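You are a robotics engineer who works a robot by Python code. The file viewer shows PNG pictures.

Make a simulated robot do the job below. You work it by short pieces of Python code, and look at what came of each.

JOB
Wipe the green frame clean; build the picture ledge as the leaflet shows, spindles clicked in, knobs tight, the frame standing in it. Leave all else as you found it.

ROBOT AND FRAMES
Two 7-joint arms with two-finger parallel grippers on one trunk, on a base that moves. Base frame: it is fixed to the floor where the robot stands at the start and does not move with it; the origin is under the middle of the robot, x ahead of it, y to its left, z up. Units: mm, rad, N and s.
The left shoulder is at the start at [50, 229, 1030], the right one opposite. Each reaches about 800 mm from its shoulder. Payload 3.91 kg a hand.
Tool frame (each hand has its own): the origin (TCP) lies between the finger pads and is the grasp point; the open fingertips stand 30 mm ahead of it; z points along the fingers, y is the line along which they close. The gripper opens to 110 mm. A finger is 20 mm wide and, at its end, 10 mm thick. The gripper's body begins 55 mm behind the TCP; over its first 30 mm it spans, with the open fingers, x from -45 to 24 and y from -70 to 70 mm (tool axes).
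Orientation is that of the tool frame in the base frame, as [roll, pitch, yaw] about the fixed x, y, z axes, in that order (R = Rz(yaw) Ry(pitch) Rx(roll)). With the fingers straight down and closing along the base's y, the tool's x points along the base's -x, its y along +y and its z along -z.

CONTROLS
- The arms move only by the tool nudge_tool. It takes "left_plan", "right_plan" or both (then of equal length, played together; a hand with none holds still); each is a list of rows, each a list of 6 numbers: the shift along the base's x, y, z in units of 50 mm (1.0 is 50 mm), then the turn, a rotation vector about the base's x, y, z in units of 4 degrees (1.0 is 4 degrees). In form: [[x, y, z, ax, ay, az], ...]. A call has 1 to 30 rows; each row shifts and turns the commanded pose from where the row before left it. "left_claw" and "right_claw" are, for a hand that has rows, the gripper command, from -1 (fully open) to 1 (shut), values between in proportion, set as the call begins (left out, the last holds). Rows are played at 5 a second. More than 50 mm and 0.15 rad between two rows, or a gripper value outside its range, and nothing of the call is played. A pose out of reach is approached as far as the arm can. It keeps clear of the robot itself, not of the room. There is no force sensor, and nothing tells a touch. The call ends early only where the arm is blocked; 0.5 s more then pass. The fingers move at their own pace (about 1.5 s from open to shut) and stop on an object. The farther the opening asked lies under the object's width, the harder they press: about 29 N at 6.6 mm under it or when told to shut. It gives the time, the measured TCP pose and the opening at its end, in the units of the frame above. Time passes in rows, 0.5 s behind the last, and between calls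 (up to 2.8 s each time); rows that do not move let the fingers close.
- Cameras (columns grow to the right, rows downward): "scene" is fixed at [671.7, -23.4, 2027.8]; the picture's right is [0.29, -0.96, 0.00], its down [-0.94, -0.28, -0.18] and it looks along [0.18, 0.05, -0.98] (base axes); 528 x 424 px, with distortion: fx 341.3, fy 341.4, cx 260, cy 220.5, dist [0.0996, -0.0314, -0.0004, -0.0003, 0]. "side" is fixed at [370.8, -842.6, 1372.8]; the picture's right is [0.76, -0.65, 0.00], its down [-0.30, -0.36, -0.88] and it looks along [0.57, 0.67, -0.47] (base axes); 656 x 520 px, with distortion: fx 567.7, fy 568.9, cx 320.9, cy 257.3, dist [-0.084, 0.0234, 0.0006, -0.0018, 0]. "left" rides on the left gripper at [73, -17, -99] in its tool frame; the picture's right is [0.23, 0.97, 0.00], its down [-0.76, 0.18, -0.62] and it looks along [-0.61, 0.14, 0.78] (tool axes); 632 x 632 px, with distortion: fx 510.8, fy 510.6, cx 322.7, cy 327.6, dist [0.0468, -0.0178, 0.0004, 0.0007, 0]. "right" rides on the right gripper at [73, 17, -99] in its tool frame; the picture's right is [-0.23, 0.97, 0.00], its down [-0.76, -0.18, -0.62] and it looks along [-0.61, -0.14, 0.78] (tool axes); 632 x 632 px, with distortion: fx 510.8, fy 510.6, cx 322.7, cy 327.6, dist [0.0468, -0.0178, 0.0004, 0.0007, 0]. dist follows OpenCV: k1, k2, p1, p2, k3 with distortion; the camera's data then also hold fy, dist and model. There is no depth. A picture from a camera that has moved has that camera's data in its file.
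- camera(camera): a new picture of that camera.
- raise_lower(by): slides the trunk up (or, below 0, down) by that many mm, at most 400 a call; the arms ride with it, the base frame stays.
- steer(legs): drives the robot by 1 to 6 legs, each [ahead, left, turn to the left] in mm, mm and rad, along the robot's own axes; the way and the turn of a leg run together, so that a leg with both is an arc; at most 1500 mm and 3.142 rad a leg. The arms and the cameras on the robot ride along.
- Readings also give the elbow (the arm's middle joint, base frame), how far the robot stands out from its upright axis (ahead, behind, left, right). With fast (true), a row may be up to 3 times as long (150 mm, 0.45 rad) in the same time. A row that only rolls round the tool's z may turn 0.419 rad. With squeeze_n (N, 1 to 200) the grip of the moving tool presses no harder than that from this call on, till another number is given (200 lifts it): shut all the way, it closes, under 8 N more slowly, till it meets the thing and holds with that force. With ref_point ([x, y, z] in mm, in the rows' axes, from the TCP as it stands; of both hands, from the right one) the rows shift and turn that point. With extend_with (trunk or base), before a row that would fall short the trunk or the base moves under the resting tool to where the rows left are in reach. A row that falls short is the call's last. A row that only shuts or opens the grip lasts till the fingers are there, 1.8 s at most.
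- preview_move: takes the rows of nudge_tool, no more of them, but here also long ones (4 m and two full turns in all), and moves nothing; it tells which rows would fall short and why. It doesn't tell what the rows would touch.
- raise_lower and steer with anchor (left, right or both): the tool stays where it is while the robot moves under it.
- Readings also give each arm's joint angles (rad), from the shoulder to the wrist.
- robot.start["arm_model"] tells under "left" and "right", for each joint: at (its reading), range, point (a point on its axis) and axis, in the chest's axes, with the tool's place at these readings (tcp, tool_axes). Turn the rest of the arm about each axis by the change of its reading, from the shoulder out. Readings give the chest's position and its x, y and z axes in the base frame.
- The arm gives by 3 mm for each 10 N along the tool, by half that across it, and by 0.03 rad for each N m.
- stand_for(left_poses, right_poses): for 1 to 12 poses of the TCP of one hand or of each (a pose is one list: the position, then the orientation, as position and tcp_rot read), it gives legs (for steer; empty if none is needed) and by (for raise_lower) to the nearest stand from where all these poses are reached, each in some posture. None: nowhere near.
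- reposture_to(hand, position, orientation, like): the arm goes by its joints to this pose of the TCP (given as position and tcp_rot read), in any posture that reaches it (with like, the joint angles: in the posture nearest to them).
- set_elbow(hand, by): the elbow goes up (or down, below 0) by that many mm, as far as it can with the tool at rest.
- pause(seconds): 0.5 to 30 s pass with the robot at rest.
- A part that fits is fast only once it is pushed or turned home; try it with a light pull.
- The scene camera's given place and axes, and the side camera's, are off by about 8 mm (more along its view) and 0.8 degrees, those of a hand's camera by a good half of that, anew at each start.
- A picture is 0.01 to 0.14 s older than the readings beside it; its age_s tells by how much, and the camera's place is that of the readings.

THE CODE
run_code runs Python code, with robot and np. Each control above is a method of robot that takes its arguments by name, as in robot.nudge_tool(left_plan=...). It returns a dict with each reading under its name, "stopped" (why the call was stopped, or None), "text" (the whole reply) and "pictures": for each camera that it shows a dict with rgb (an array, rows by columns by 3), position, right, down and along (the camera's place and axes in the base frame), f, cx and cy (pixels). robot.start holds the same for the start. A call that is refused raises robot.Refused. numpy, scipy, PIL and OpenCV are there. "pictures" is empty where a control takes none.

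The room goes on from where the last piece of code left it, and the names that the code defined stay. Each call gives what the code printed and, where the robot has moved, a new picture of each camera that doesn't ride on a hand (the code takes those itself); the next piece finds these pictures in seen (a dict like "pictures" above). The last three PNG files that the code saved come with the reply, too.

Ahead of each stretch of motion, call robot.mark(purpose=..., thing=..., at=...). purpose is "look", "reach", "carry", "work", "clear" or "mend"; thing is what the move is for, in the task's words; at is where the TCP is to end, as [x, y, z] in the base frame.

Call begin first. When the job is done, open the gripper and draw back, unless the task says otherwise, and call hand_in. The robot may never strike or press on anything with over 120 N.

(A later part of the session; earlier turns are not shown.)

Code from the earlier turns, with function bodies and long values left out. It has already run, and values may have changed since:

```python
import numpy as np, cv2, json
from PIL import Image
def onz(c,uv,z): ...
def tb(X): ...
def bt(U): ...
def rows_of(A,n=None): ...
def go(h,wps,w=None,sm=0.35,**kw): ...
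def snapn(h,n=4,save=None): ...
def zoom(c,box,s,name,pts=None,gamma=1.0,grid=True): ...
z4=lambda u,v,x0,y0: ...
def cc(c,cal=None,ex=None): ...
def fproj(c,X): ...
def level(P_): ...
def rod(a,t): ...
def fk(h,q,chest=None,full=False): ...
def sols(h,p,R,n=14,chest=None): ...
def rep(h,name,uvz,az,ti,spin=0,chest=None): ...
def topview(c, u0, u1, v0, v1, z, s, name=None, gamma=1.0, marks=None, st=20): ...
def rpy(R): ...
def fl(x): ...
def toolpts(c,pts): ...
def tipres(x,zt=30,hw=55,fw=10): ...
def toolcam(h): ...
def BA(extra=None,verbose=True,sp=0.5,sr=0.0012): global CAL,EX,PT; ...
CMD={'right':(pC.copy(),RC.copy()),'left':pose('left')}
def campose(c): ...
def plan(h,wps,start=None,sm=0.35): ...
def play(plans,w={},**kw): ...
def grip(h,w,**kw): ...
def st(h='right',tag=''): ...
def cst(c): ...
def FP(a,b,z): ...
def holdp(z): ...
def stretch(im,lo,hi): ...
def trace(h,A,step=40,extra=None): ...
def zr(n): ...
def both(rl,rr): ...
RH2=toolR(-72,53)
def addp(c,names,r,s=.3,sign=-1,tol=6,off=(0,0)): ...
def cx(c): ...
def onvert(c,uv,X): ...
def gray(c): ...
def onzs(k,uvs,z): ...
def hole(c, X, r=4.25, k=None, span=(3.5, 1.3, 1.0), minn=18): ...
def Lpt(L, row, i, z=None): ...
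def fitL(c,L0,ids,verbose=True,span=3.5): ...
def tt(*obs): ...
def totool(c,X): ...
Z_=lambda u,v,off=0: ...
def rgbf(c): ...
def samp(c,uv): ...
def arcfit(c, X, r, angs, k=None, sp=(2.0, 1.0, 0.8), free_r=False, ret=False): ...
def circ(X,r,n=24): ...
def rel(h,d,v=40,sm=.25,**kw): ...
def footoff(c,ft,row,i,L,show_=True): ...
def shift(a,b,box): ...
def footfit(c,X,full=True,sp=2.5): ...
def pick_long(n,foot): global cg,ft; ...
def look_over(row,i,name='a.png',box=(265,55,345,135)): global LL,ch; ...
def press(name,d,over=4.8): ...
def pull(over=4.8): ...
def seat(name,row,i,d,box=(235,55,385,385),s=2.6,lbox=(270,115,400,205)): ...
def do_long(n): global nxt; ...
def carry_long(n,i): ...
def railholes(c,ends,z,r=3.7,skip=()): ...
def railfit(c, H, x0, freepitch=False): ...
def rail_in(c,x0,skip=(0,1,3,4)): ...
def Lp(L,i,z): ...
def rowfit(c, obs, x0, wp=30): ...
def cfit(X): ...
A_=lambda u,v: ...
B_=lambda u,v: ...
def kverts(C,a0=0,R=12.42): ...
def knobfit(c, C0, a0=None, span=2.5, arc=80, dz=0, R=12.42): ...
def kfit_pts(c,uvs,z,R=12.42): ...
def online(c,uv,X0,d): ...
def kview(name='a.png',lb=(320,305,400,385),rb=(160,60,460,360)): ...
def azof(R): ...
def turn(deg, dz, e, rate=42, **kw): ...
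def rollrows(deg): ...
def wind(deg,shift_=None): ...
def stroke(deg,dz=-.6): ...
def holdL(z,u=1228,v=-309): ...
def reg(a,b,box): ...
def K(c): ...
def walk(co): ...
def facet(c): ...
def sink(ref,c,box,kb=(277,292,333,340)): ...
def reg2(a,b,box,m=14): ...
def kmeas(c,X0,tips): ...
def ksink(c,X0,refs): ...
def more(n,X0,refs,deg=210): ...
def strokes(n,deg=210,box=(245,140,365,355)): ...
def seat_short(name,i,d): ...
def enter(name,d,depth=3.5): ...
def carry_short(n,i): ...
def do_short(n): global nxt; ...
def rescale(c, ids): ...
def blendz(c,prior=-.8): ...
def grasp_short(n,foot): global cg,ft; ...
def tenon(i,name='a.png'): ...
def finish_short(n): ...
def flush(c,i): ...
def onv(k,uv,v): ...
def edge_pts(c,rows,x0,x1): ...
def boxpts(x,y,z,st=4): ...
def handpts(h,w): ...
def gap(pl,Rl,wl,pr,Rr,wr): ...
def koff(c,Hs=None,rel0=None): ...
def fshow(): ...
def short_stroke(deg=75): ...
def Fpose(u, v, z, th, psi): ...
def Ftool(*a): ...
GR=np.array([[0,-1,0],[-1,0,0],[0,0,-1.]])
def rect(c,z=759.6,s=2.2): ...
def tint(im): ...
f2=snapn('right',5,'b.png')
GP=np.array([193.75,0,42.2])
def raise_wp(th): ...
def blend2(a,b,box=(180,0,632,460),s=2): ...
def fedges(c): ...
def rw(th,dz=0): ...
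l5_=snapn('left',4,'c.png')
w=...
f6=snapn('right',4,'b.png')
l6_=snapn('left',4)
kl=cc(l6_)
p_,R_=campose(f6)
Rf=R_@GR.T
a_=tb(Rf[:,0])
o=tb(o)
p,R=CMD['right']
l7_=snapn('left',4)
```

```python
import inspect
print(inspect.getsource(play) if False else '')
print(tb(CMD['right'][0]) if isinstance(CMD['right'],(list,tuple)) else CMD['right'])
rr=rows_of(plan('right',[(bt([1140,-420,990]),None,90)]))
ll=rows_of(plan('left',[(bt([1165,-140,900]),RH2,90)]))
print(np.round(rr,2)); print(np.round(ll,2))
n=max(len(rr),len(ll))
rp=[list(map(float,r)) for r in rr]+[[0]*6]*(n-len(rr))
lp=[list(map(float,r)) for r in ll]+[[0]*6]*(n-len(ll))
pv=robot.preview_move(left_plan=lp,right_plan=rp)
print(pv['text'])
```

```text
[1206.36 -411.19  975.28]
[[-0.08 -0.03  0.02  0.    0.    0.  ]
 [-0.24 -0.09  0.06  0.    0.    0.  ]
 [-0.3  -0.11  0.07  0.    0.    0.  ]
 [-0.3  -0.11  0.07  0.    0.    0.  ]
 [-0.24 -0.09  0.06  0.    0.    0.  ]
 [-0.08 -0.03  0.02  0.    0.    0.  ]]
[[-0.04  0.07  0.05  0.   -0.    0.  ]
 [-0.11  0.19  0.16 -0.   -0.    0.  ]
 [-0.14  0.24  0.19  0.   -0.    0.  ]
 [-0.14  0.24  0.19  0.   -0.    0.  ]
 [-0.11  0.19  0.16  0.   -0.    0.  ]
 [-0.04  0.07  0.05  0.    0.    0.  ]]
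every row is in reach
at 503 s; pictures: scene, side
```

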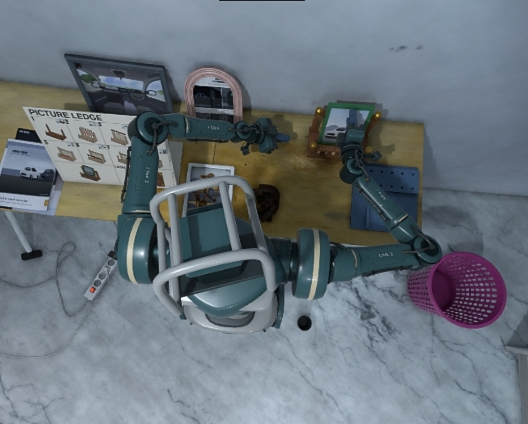

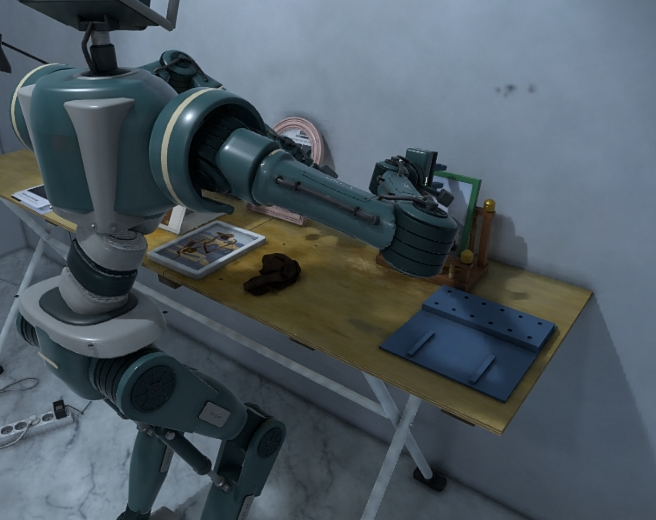

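```python
print(type(RH2))
Rm=RH2 if isinstance(RH2,np.ndarray) else RH2.as_matrix()
o=np.array(tb([0,0,0]))
for i,nm in enumerate('xyz'):
    print(nm,np.round(np.array(tb(Rm[:,i]*100))-o,1))
for tgt in ([1165,-140,900],[1140,-160,900],[1130,-170,910]):
    ll=rows_of(plan('left',[(bt(tgt),RH2,90)]))
    pv=robot.preview_move(left_plan=[list(map(float,r)) for r in ll])
    print(tgt,len(ll),pv['text'])
from PIL import Image
im=Image.fromarray(seen['scene']['rgb'][50:230,160:420]).resize((1300,900),Image.LANCZOS); im.save('z1.png')
```

```text
<class 'numpy.ndarray'>
x [-18.6  57.2 -79.9]
y [95.1 30.9  0. ]
z [ 24.7 -76.  -60.2]
[1165, -140, 900] 6 every row is in reach
[1140, -160, 900] 6 every row is in reach
[1130, -170, 910] 6 every row is in reach
at 503 s; pictures: scene, side, z1.png
```

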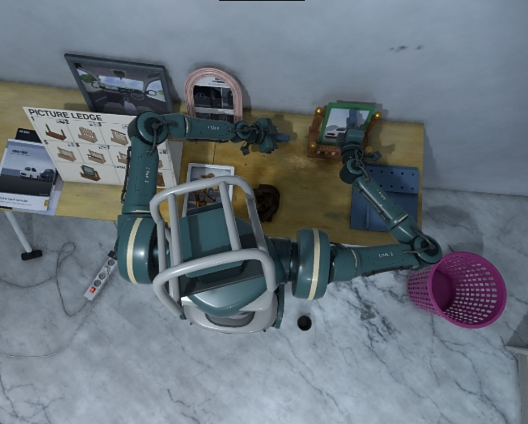

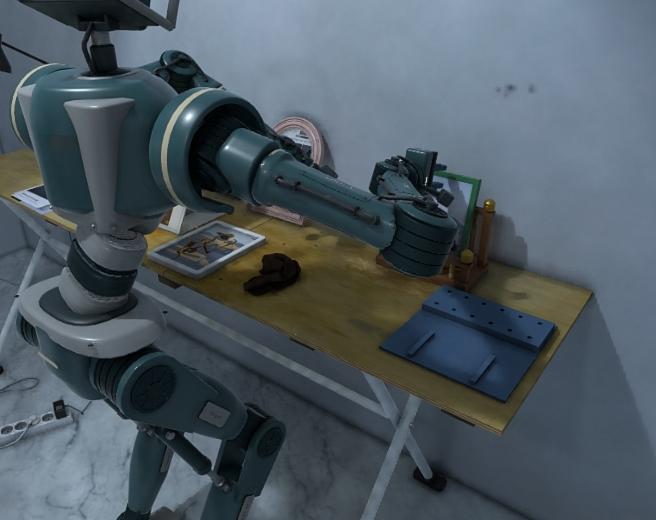

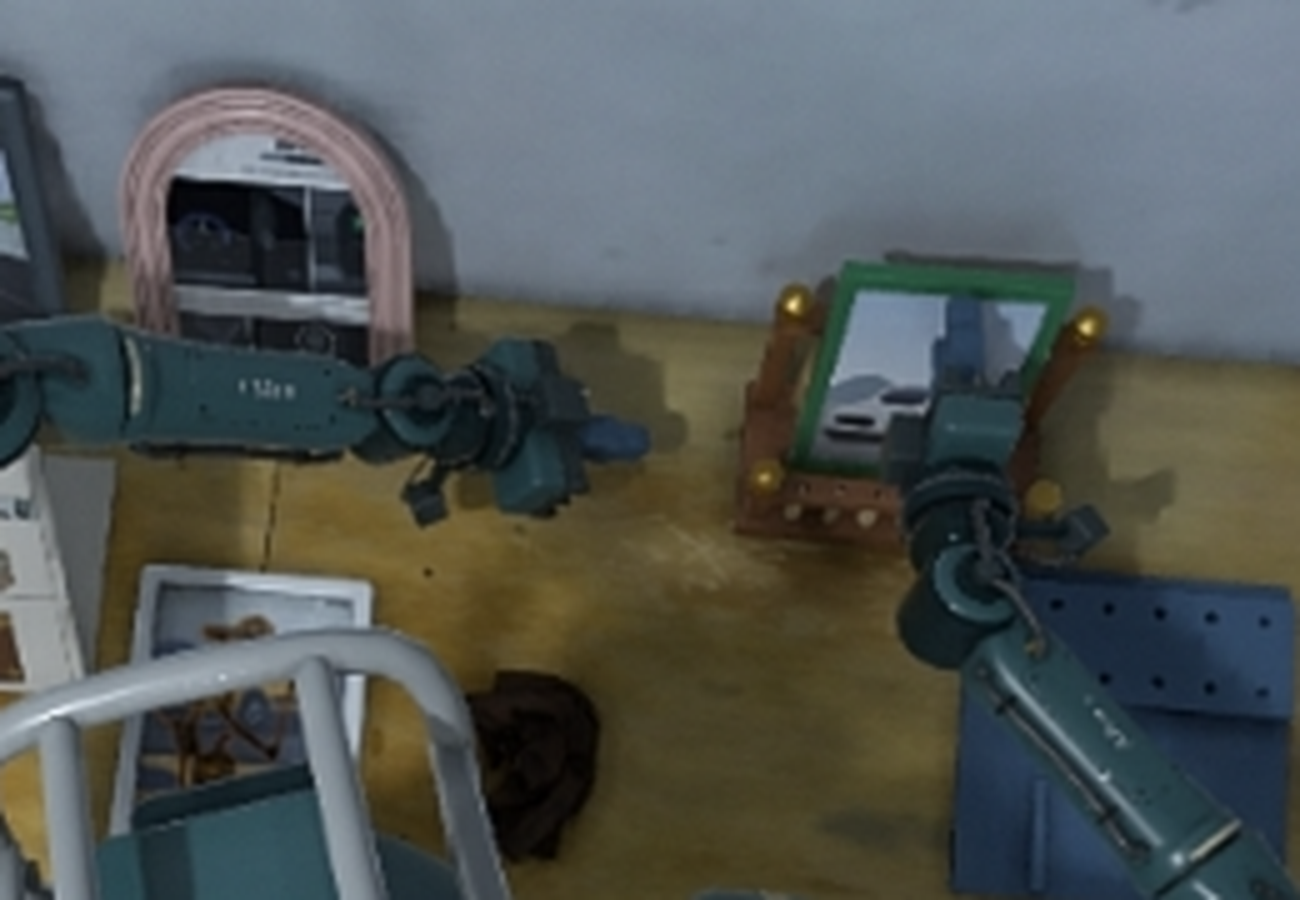

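```python
robot.mark(purpose='clear',thing='green frame in the picture ledge',at=[float(x) for x in bt([1140,-420,990])])
r=play({'right':rows_of(plan('right',[(bt([1140,-420,990]),None,90)])),'left':rows_of(plan('left',[(bt([1162,-148,905]),RH2,90)]))},{'right':100,'left':100})
st('right'); st('left')
a=robot.camera(camera='left')['pictures']['left']; b=robot.camera(camera='right')['pictures']['right']
Image.fromarray(a['rgb']).resize((1264,1264),Image.LANCZOS).save('fin_l.png')
Image.fromarray(b['rgb']).resize((1264,1264),Image.LANCZOS).save('fin_r.png')
```

```text
t 504.3 right cmd [1140. -420.  990.] read-cmd [ 0.2  -0.23  0.1 ] rot [-2.  -1.1 -1.6] w 100.1 q [ 0.44  1.58 -0.81  2.34 -0.19 -0.78  0.14] chest z 1125.2
 t 504.3 left cmd [1162. -148.  905.] read-cmd [0.6  0.61 0.2 ] rot [-0.5  1.5  3.4] w 86.4 q [ 1.85  0.26 -2.28  1.69 -0.04  0.    1.86] chest z 1125.2
at 504 s; pictures: scene, side, fin_l.png, fin_r.png
```

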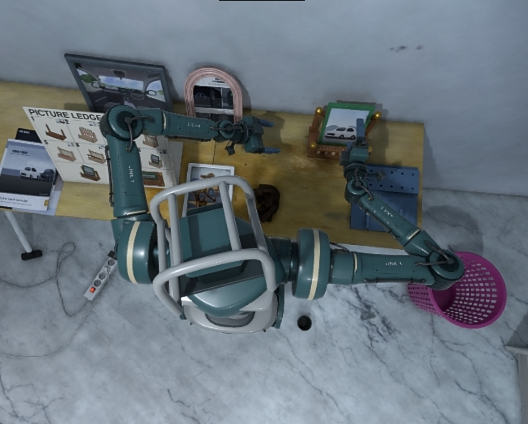

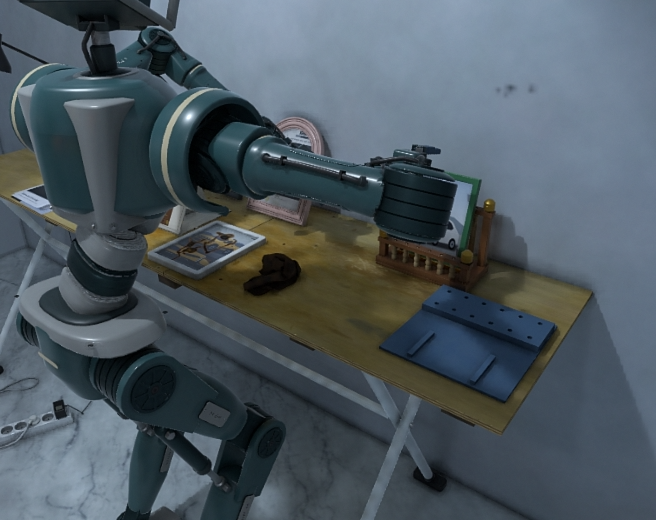

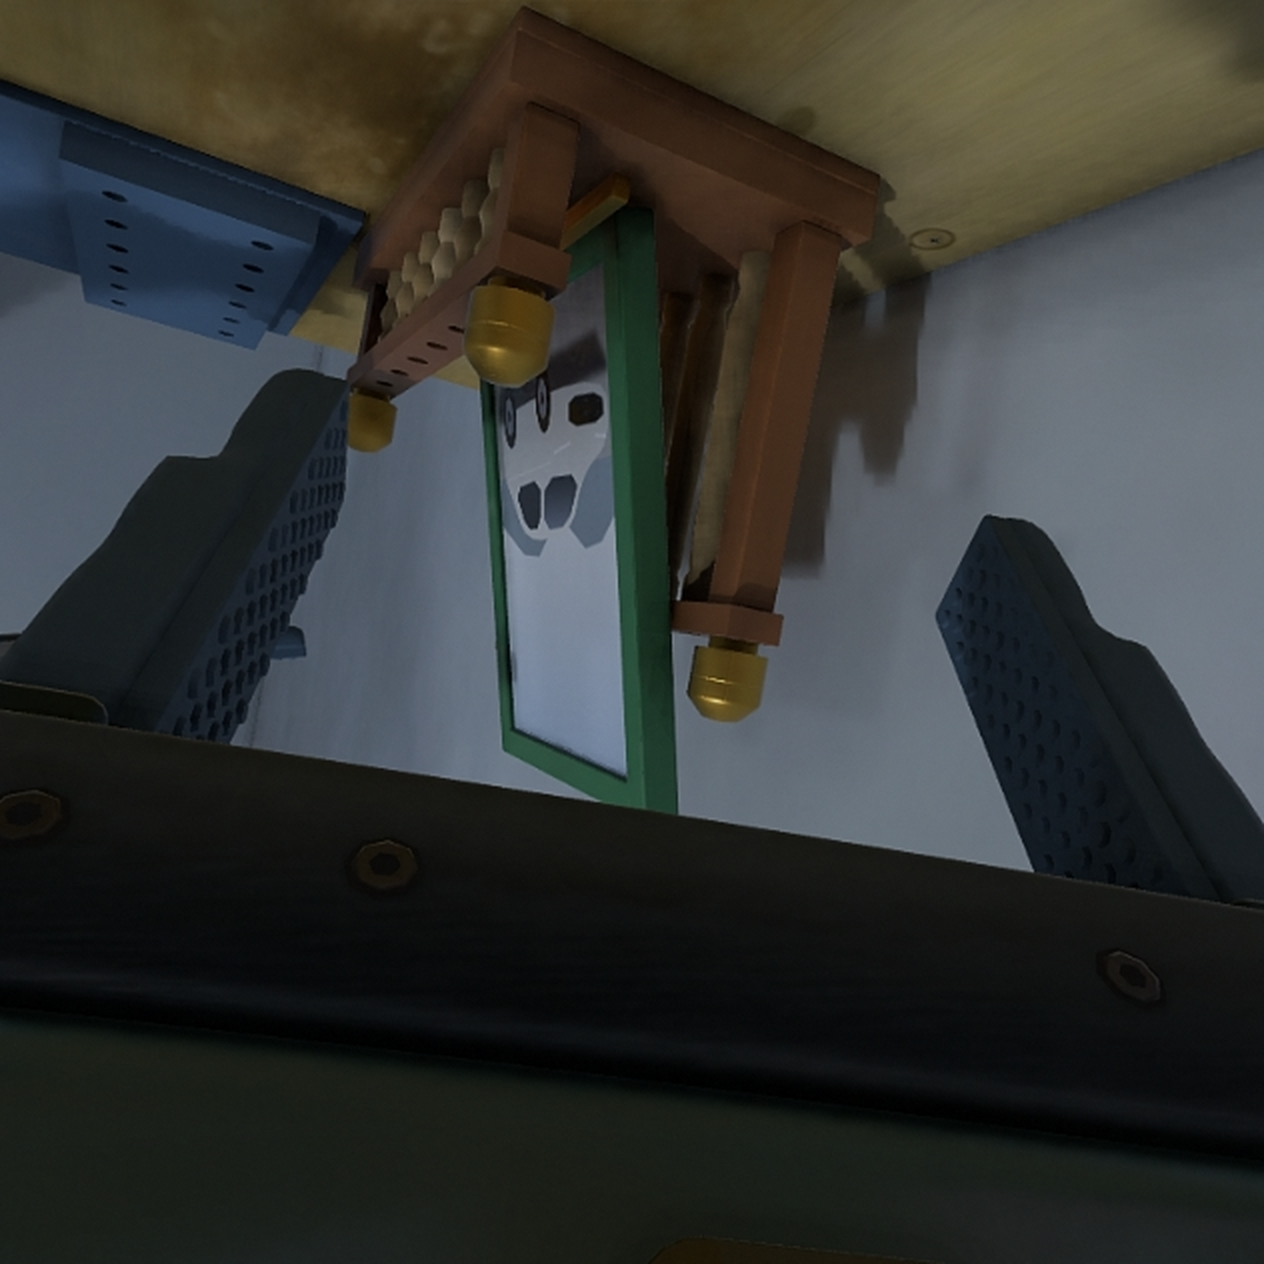

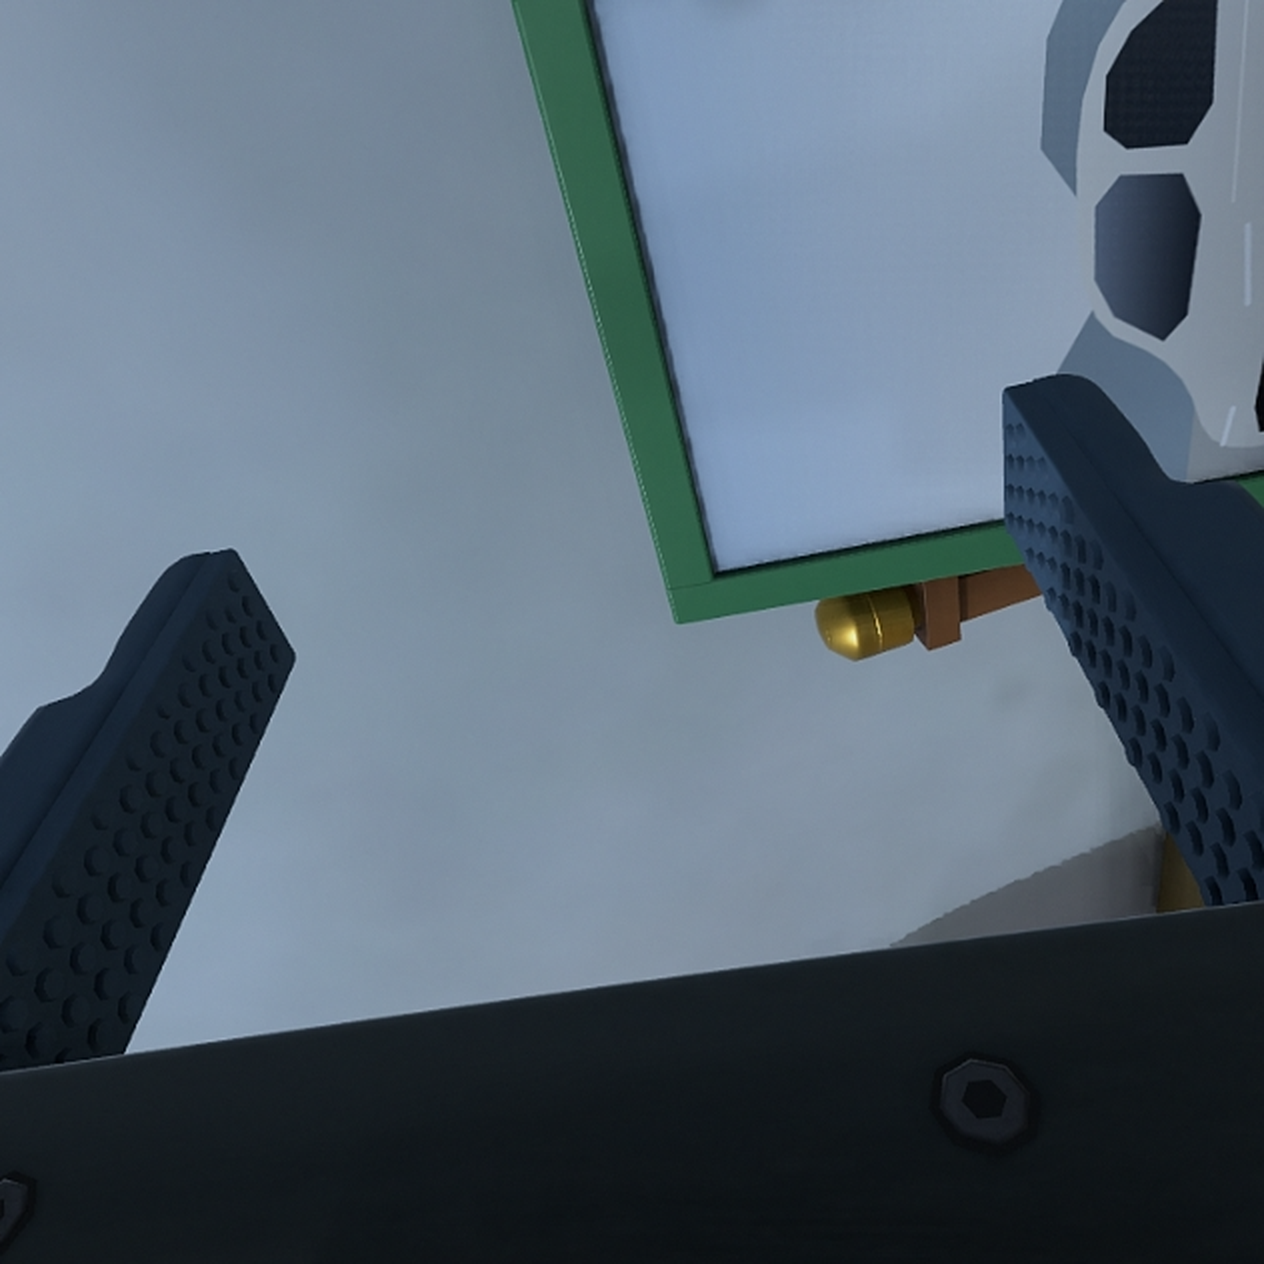

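```python
s0=robot.start['pictures']
sc=robot.camera(camera='scene'); sd=robot.camera(camera='side')
A=np.concatenate([s0['scene']['rgb'][30:350],sc['pictures']['scene']['rgb'][30:350]],0)
Image.fromarray(A).resize((1320,1600),Image.LANCZOS).save('cmp_scene.png')
B=np.concatenate([s0['side']['rgb'][100:450,:620],sd['pictures']['side']['rgb'][100:450,:620]],0)
Image.fromarray(B).resize((1395,1575),Image.LANCZOS).save('cmp_side.png')
Image.fromarray(sd['pictures']['side']['rgb'][150:310,350:530]).resize((1080,960),Image.LANCZOS).save('led.png')
print(sd['text'][:1200])
```

```text
taken
at 504 s; pictures: cmp_scene.png, cmp_side.png, led.png
```

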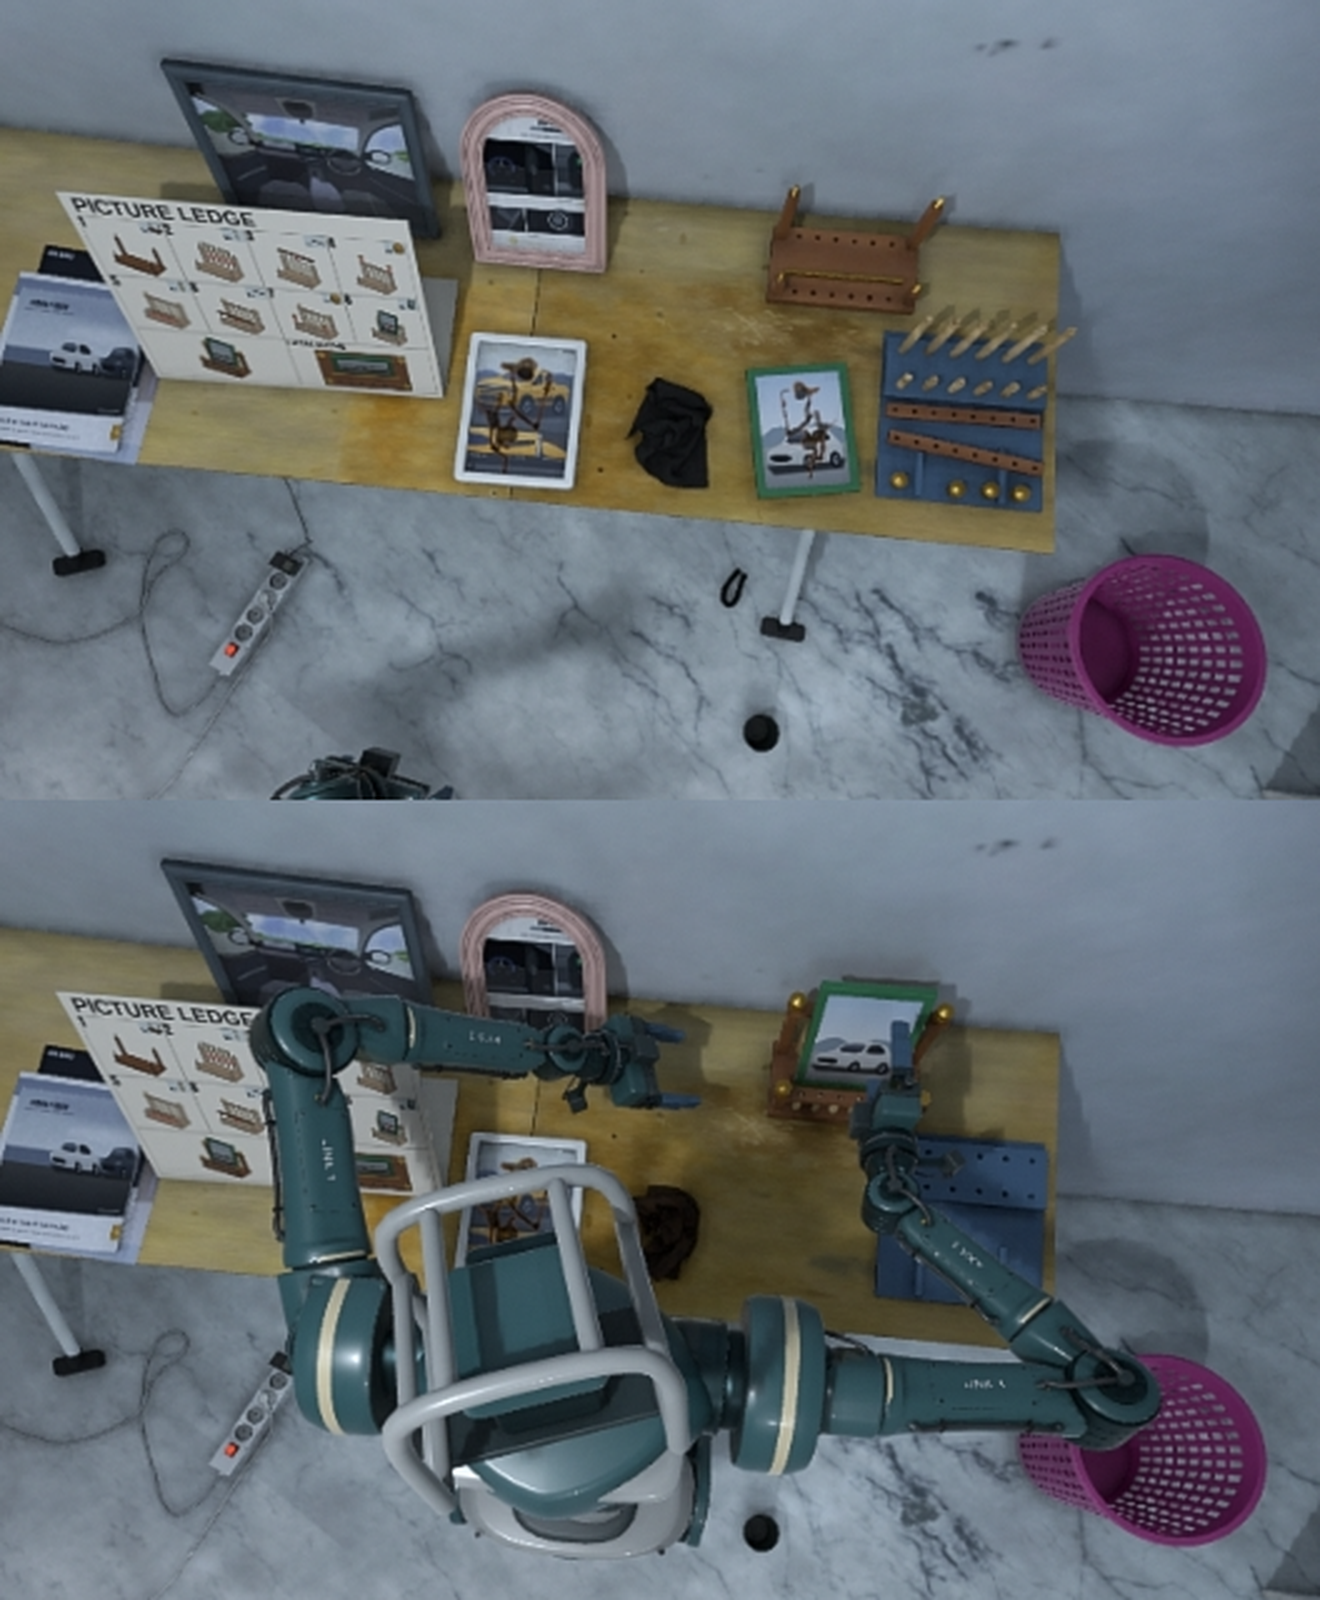

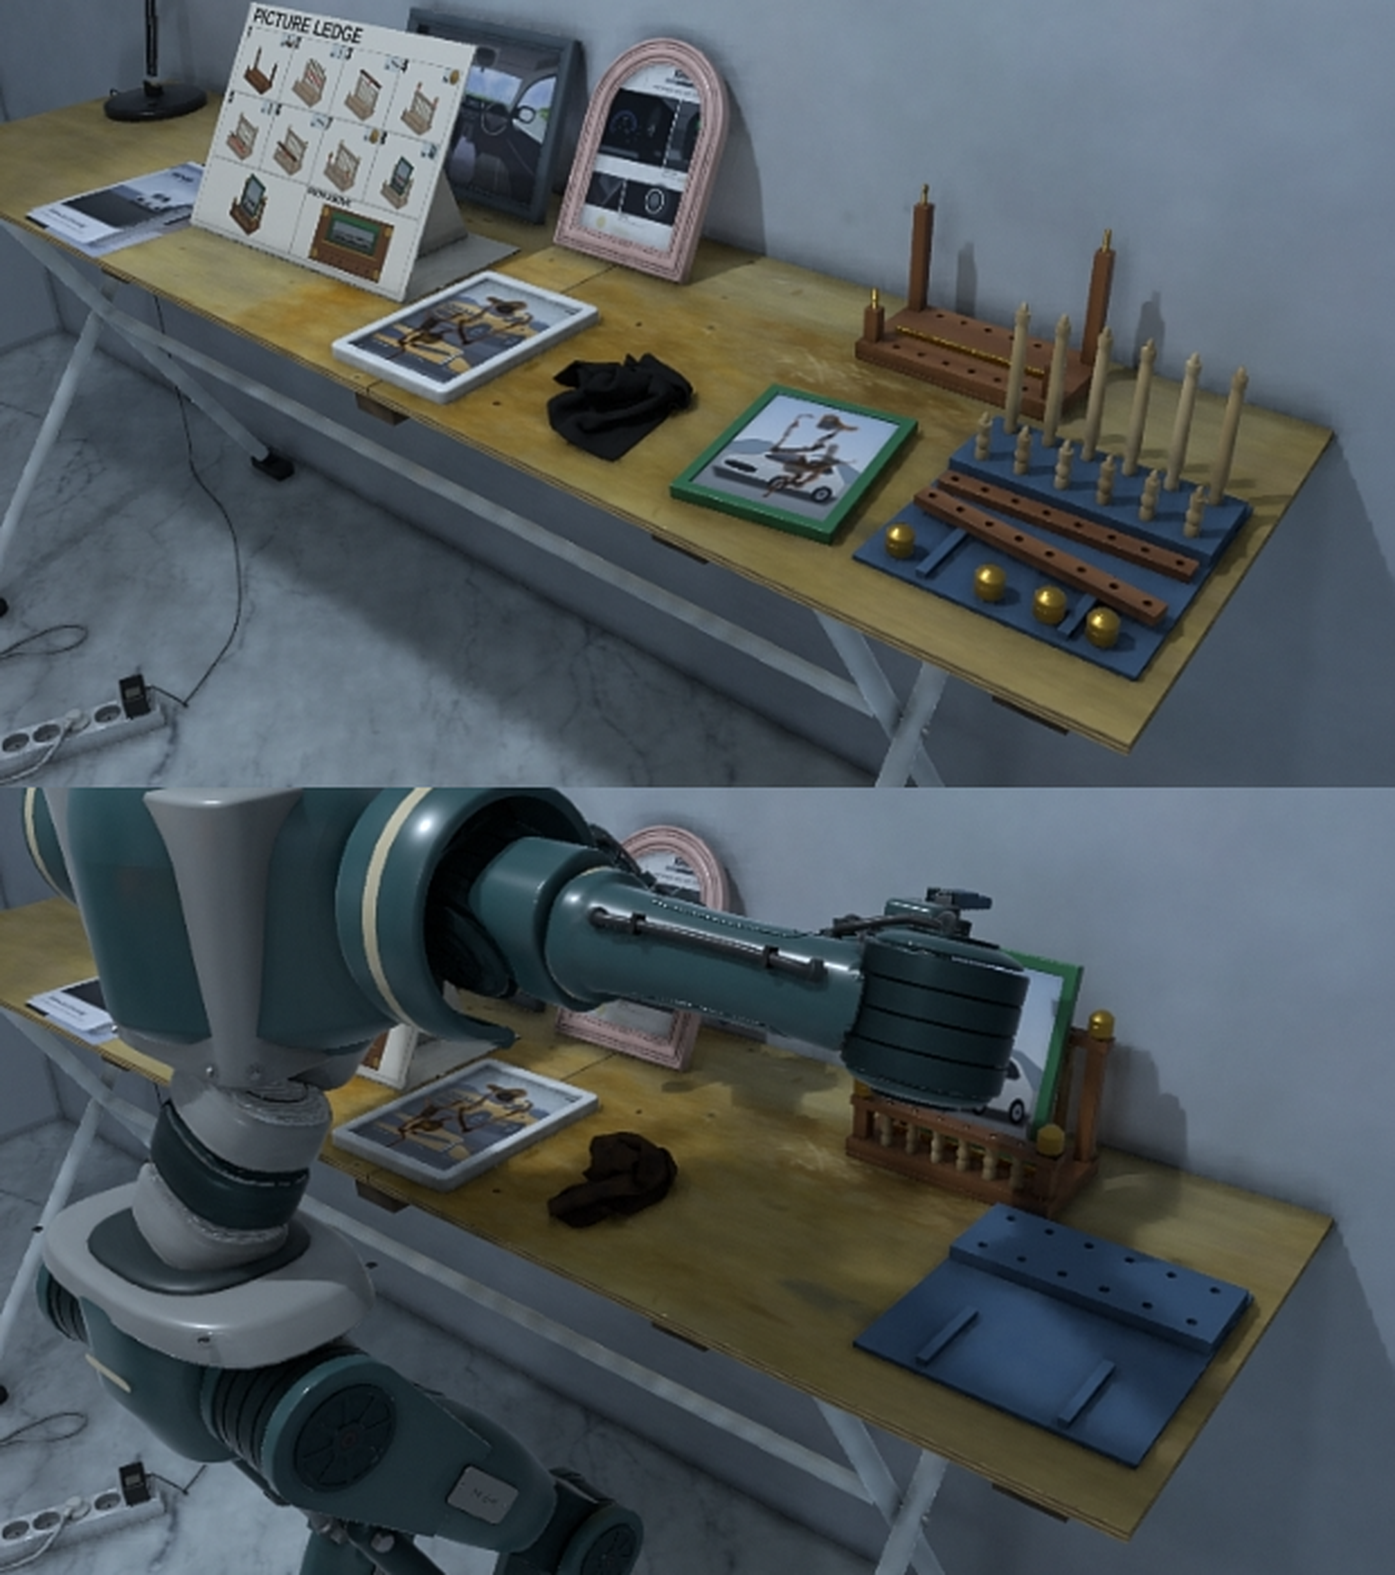

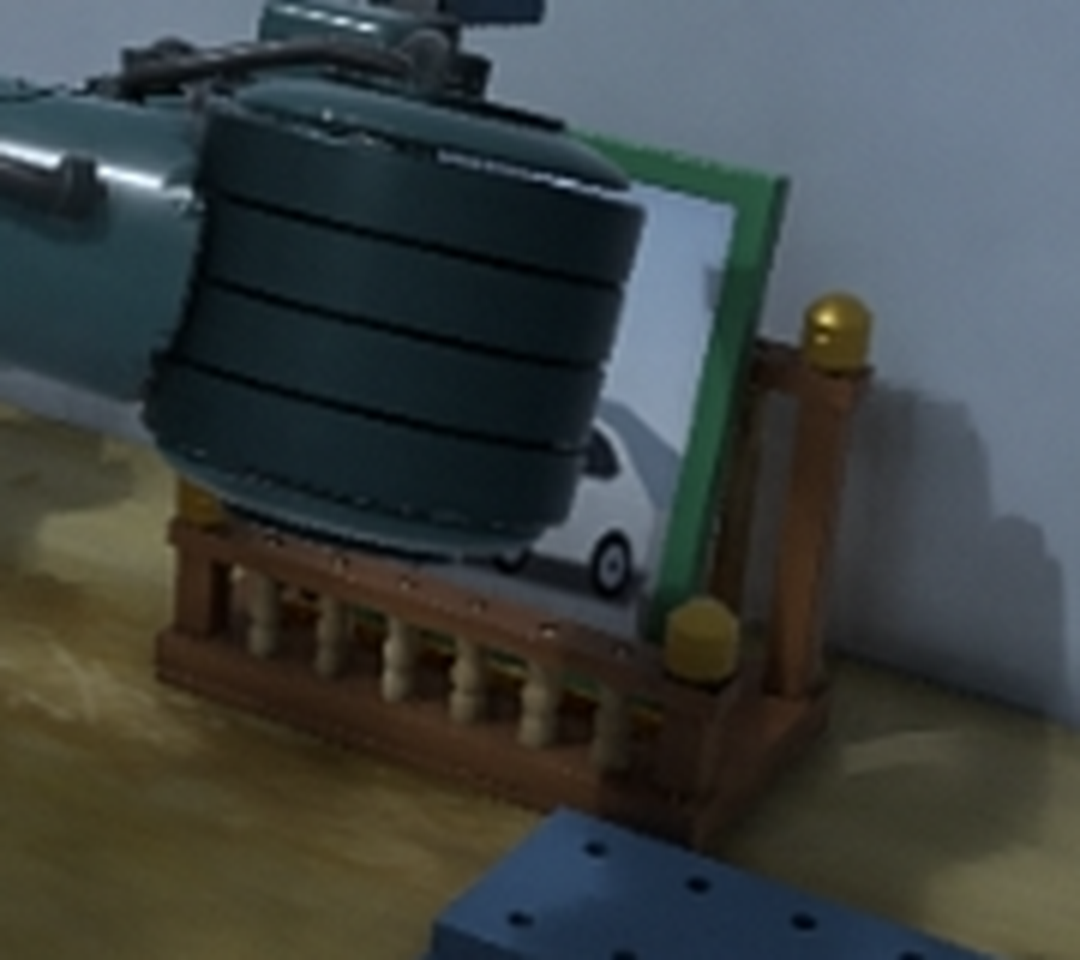

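Request:
hand_in()

```text
Handed in.
```

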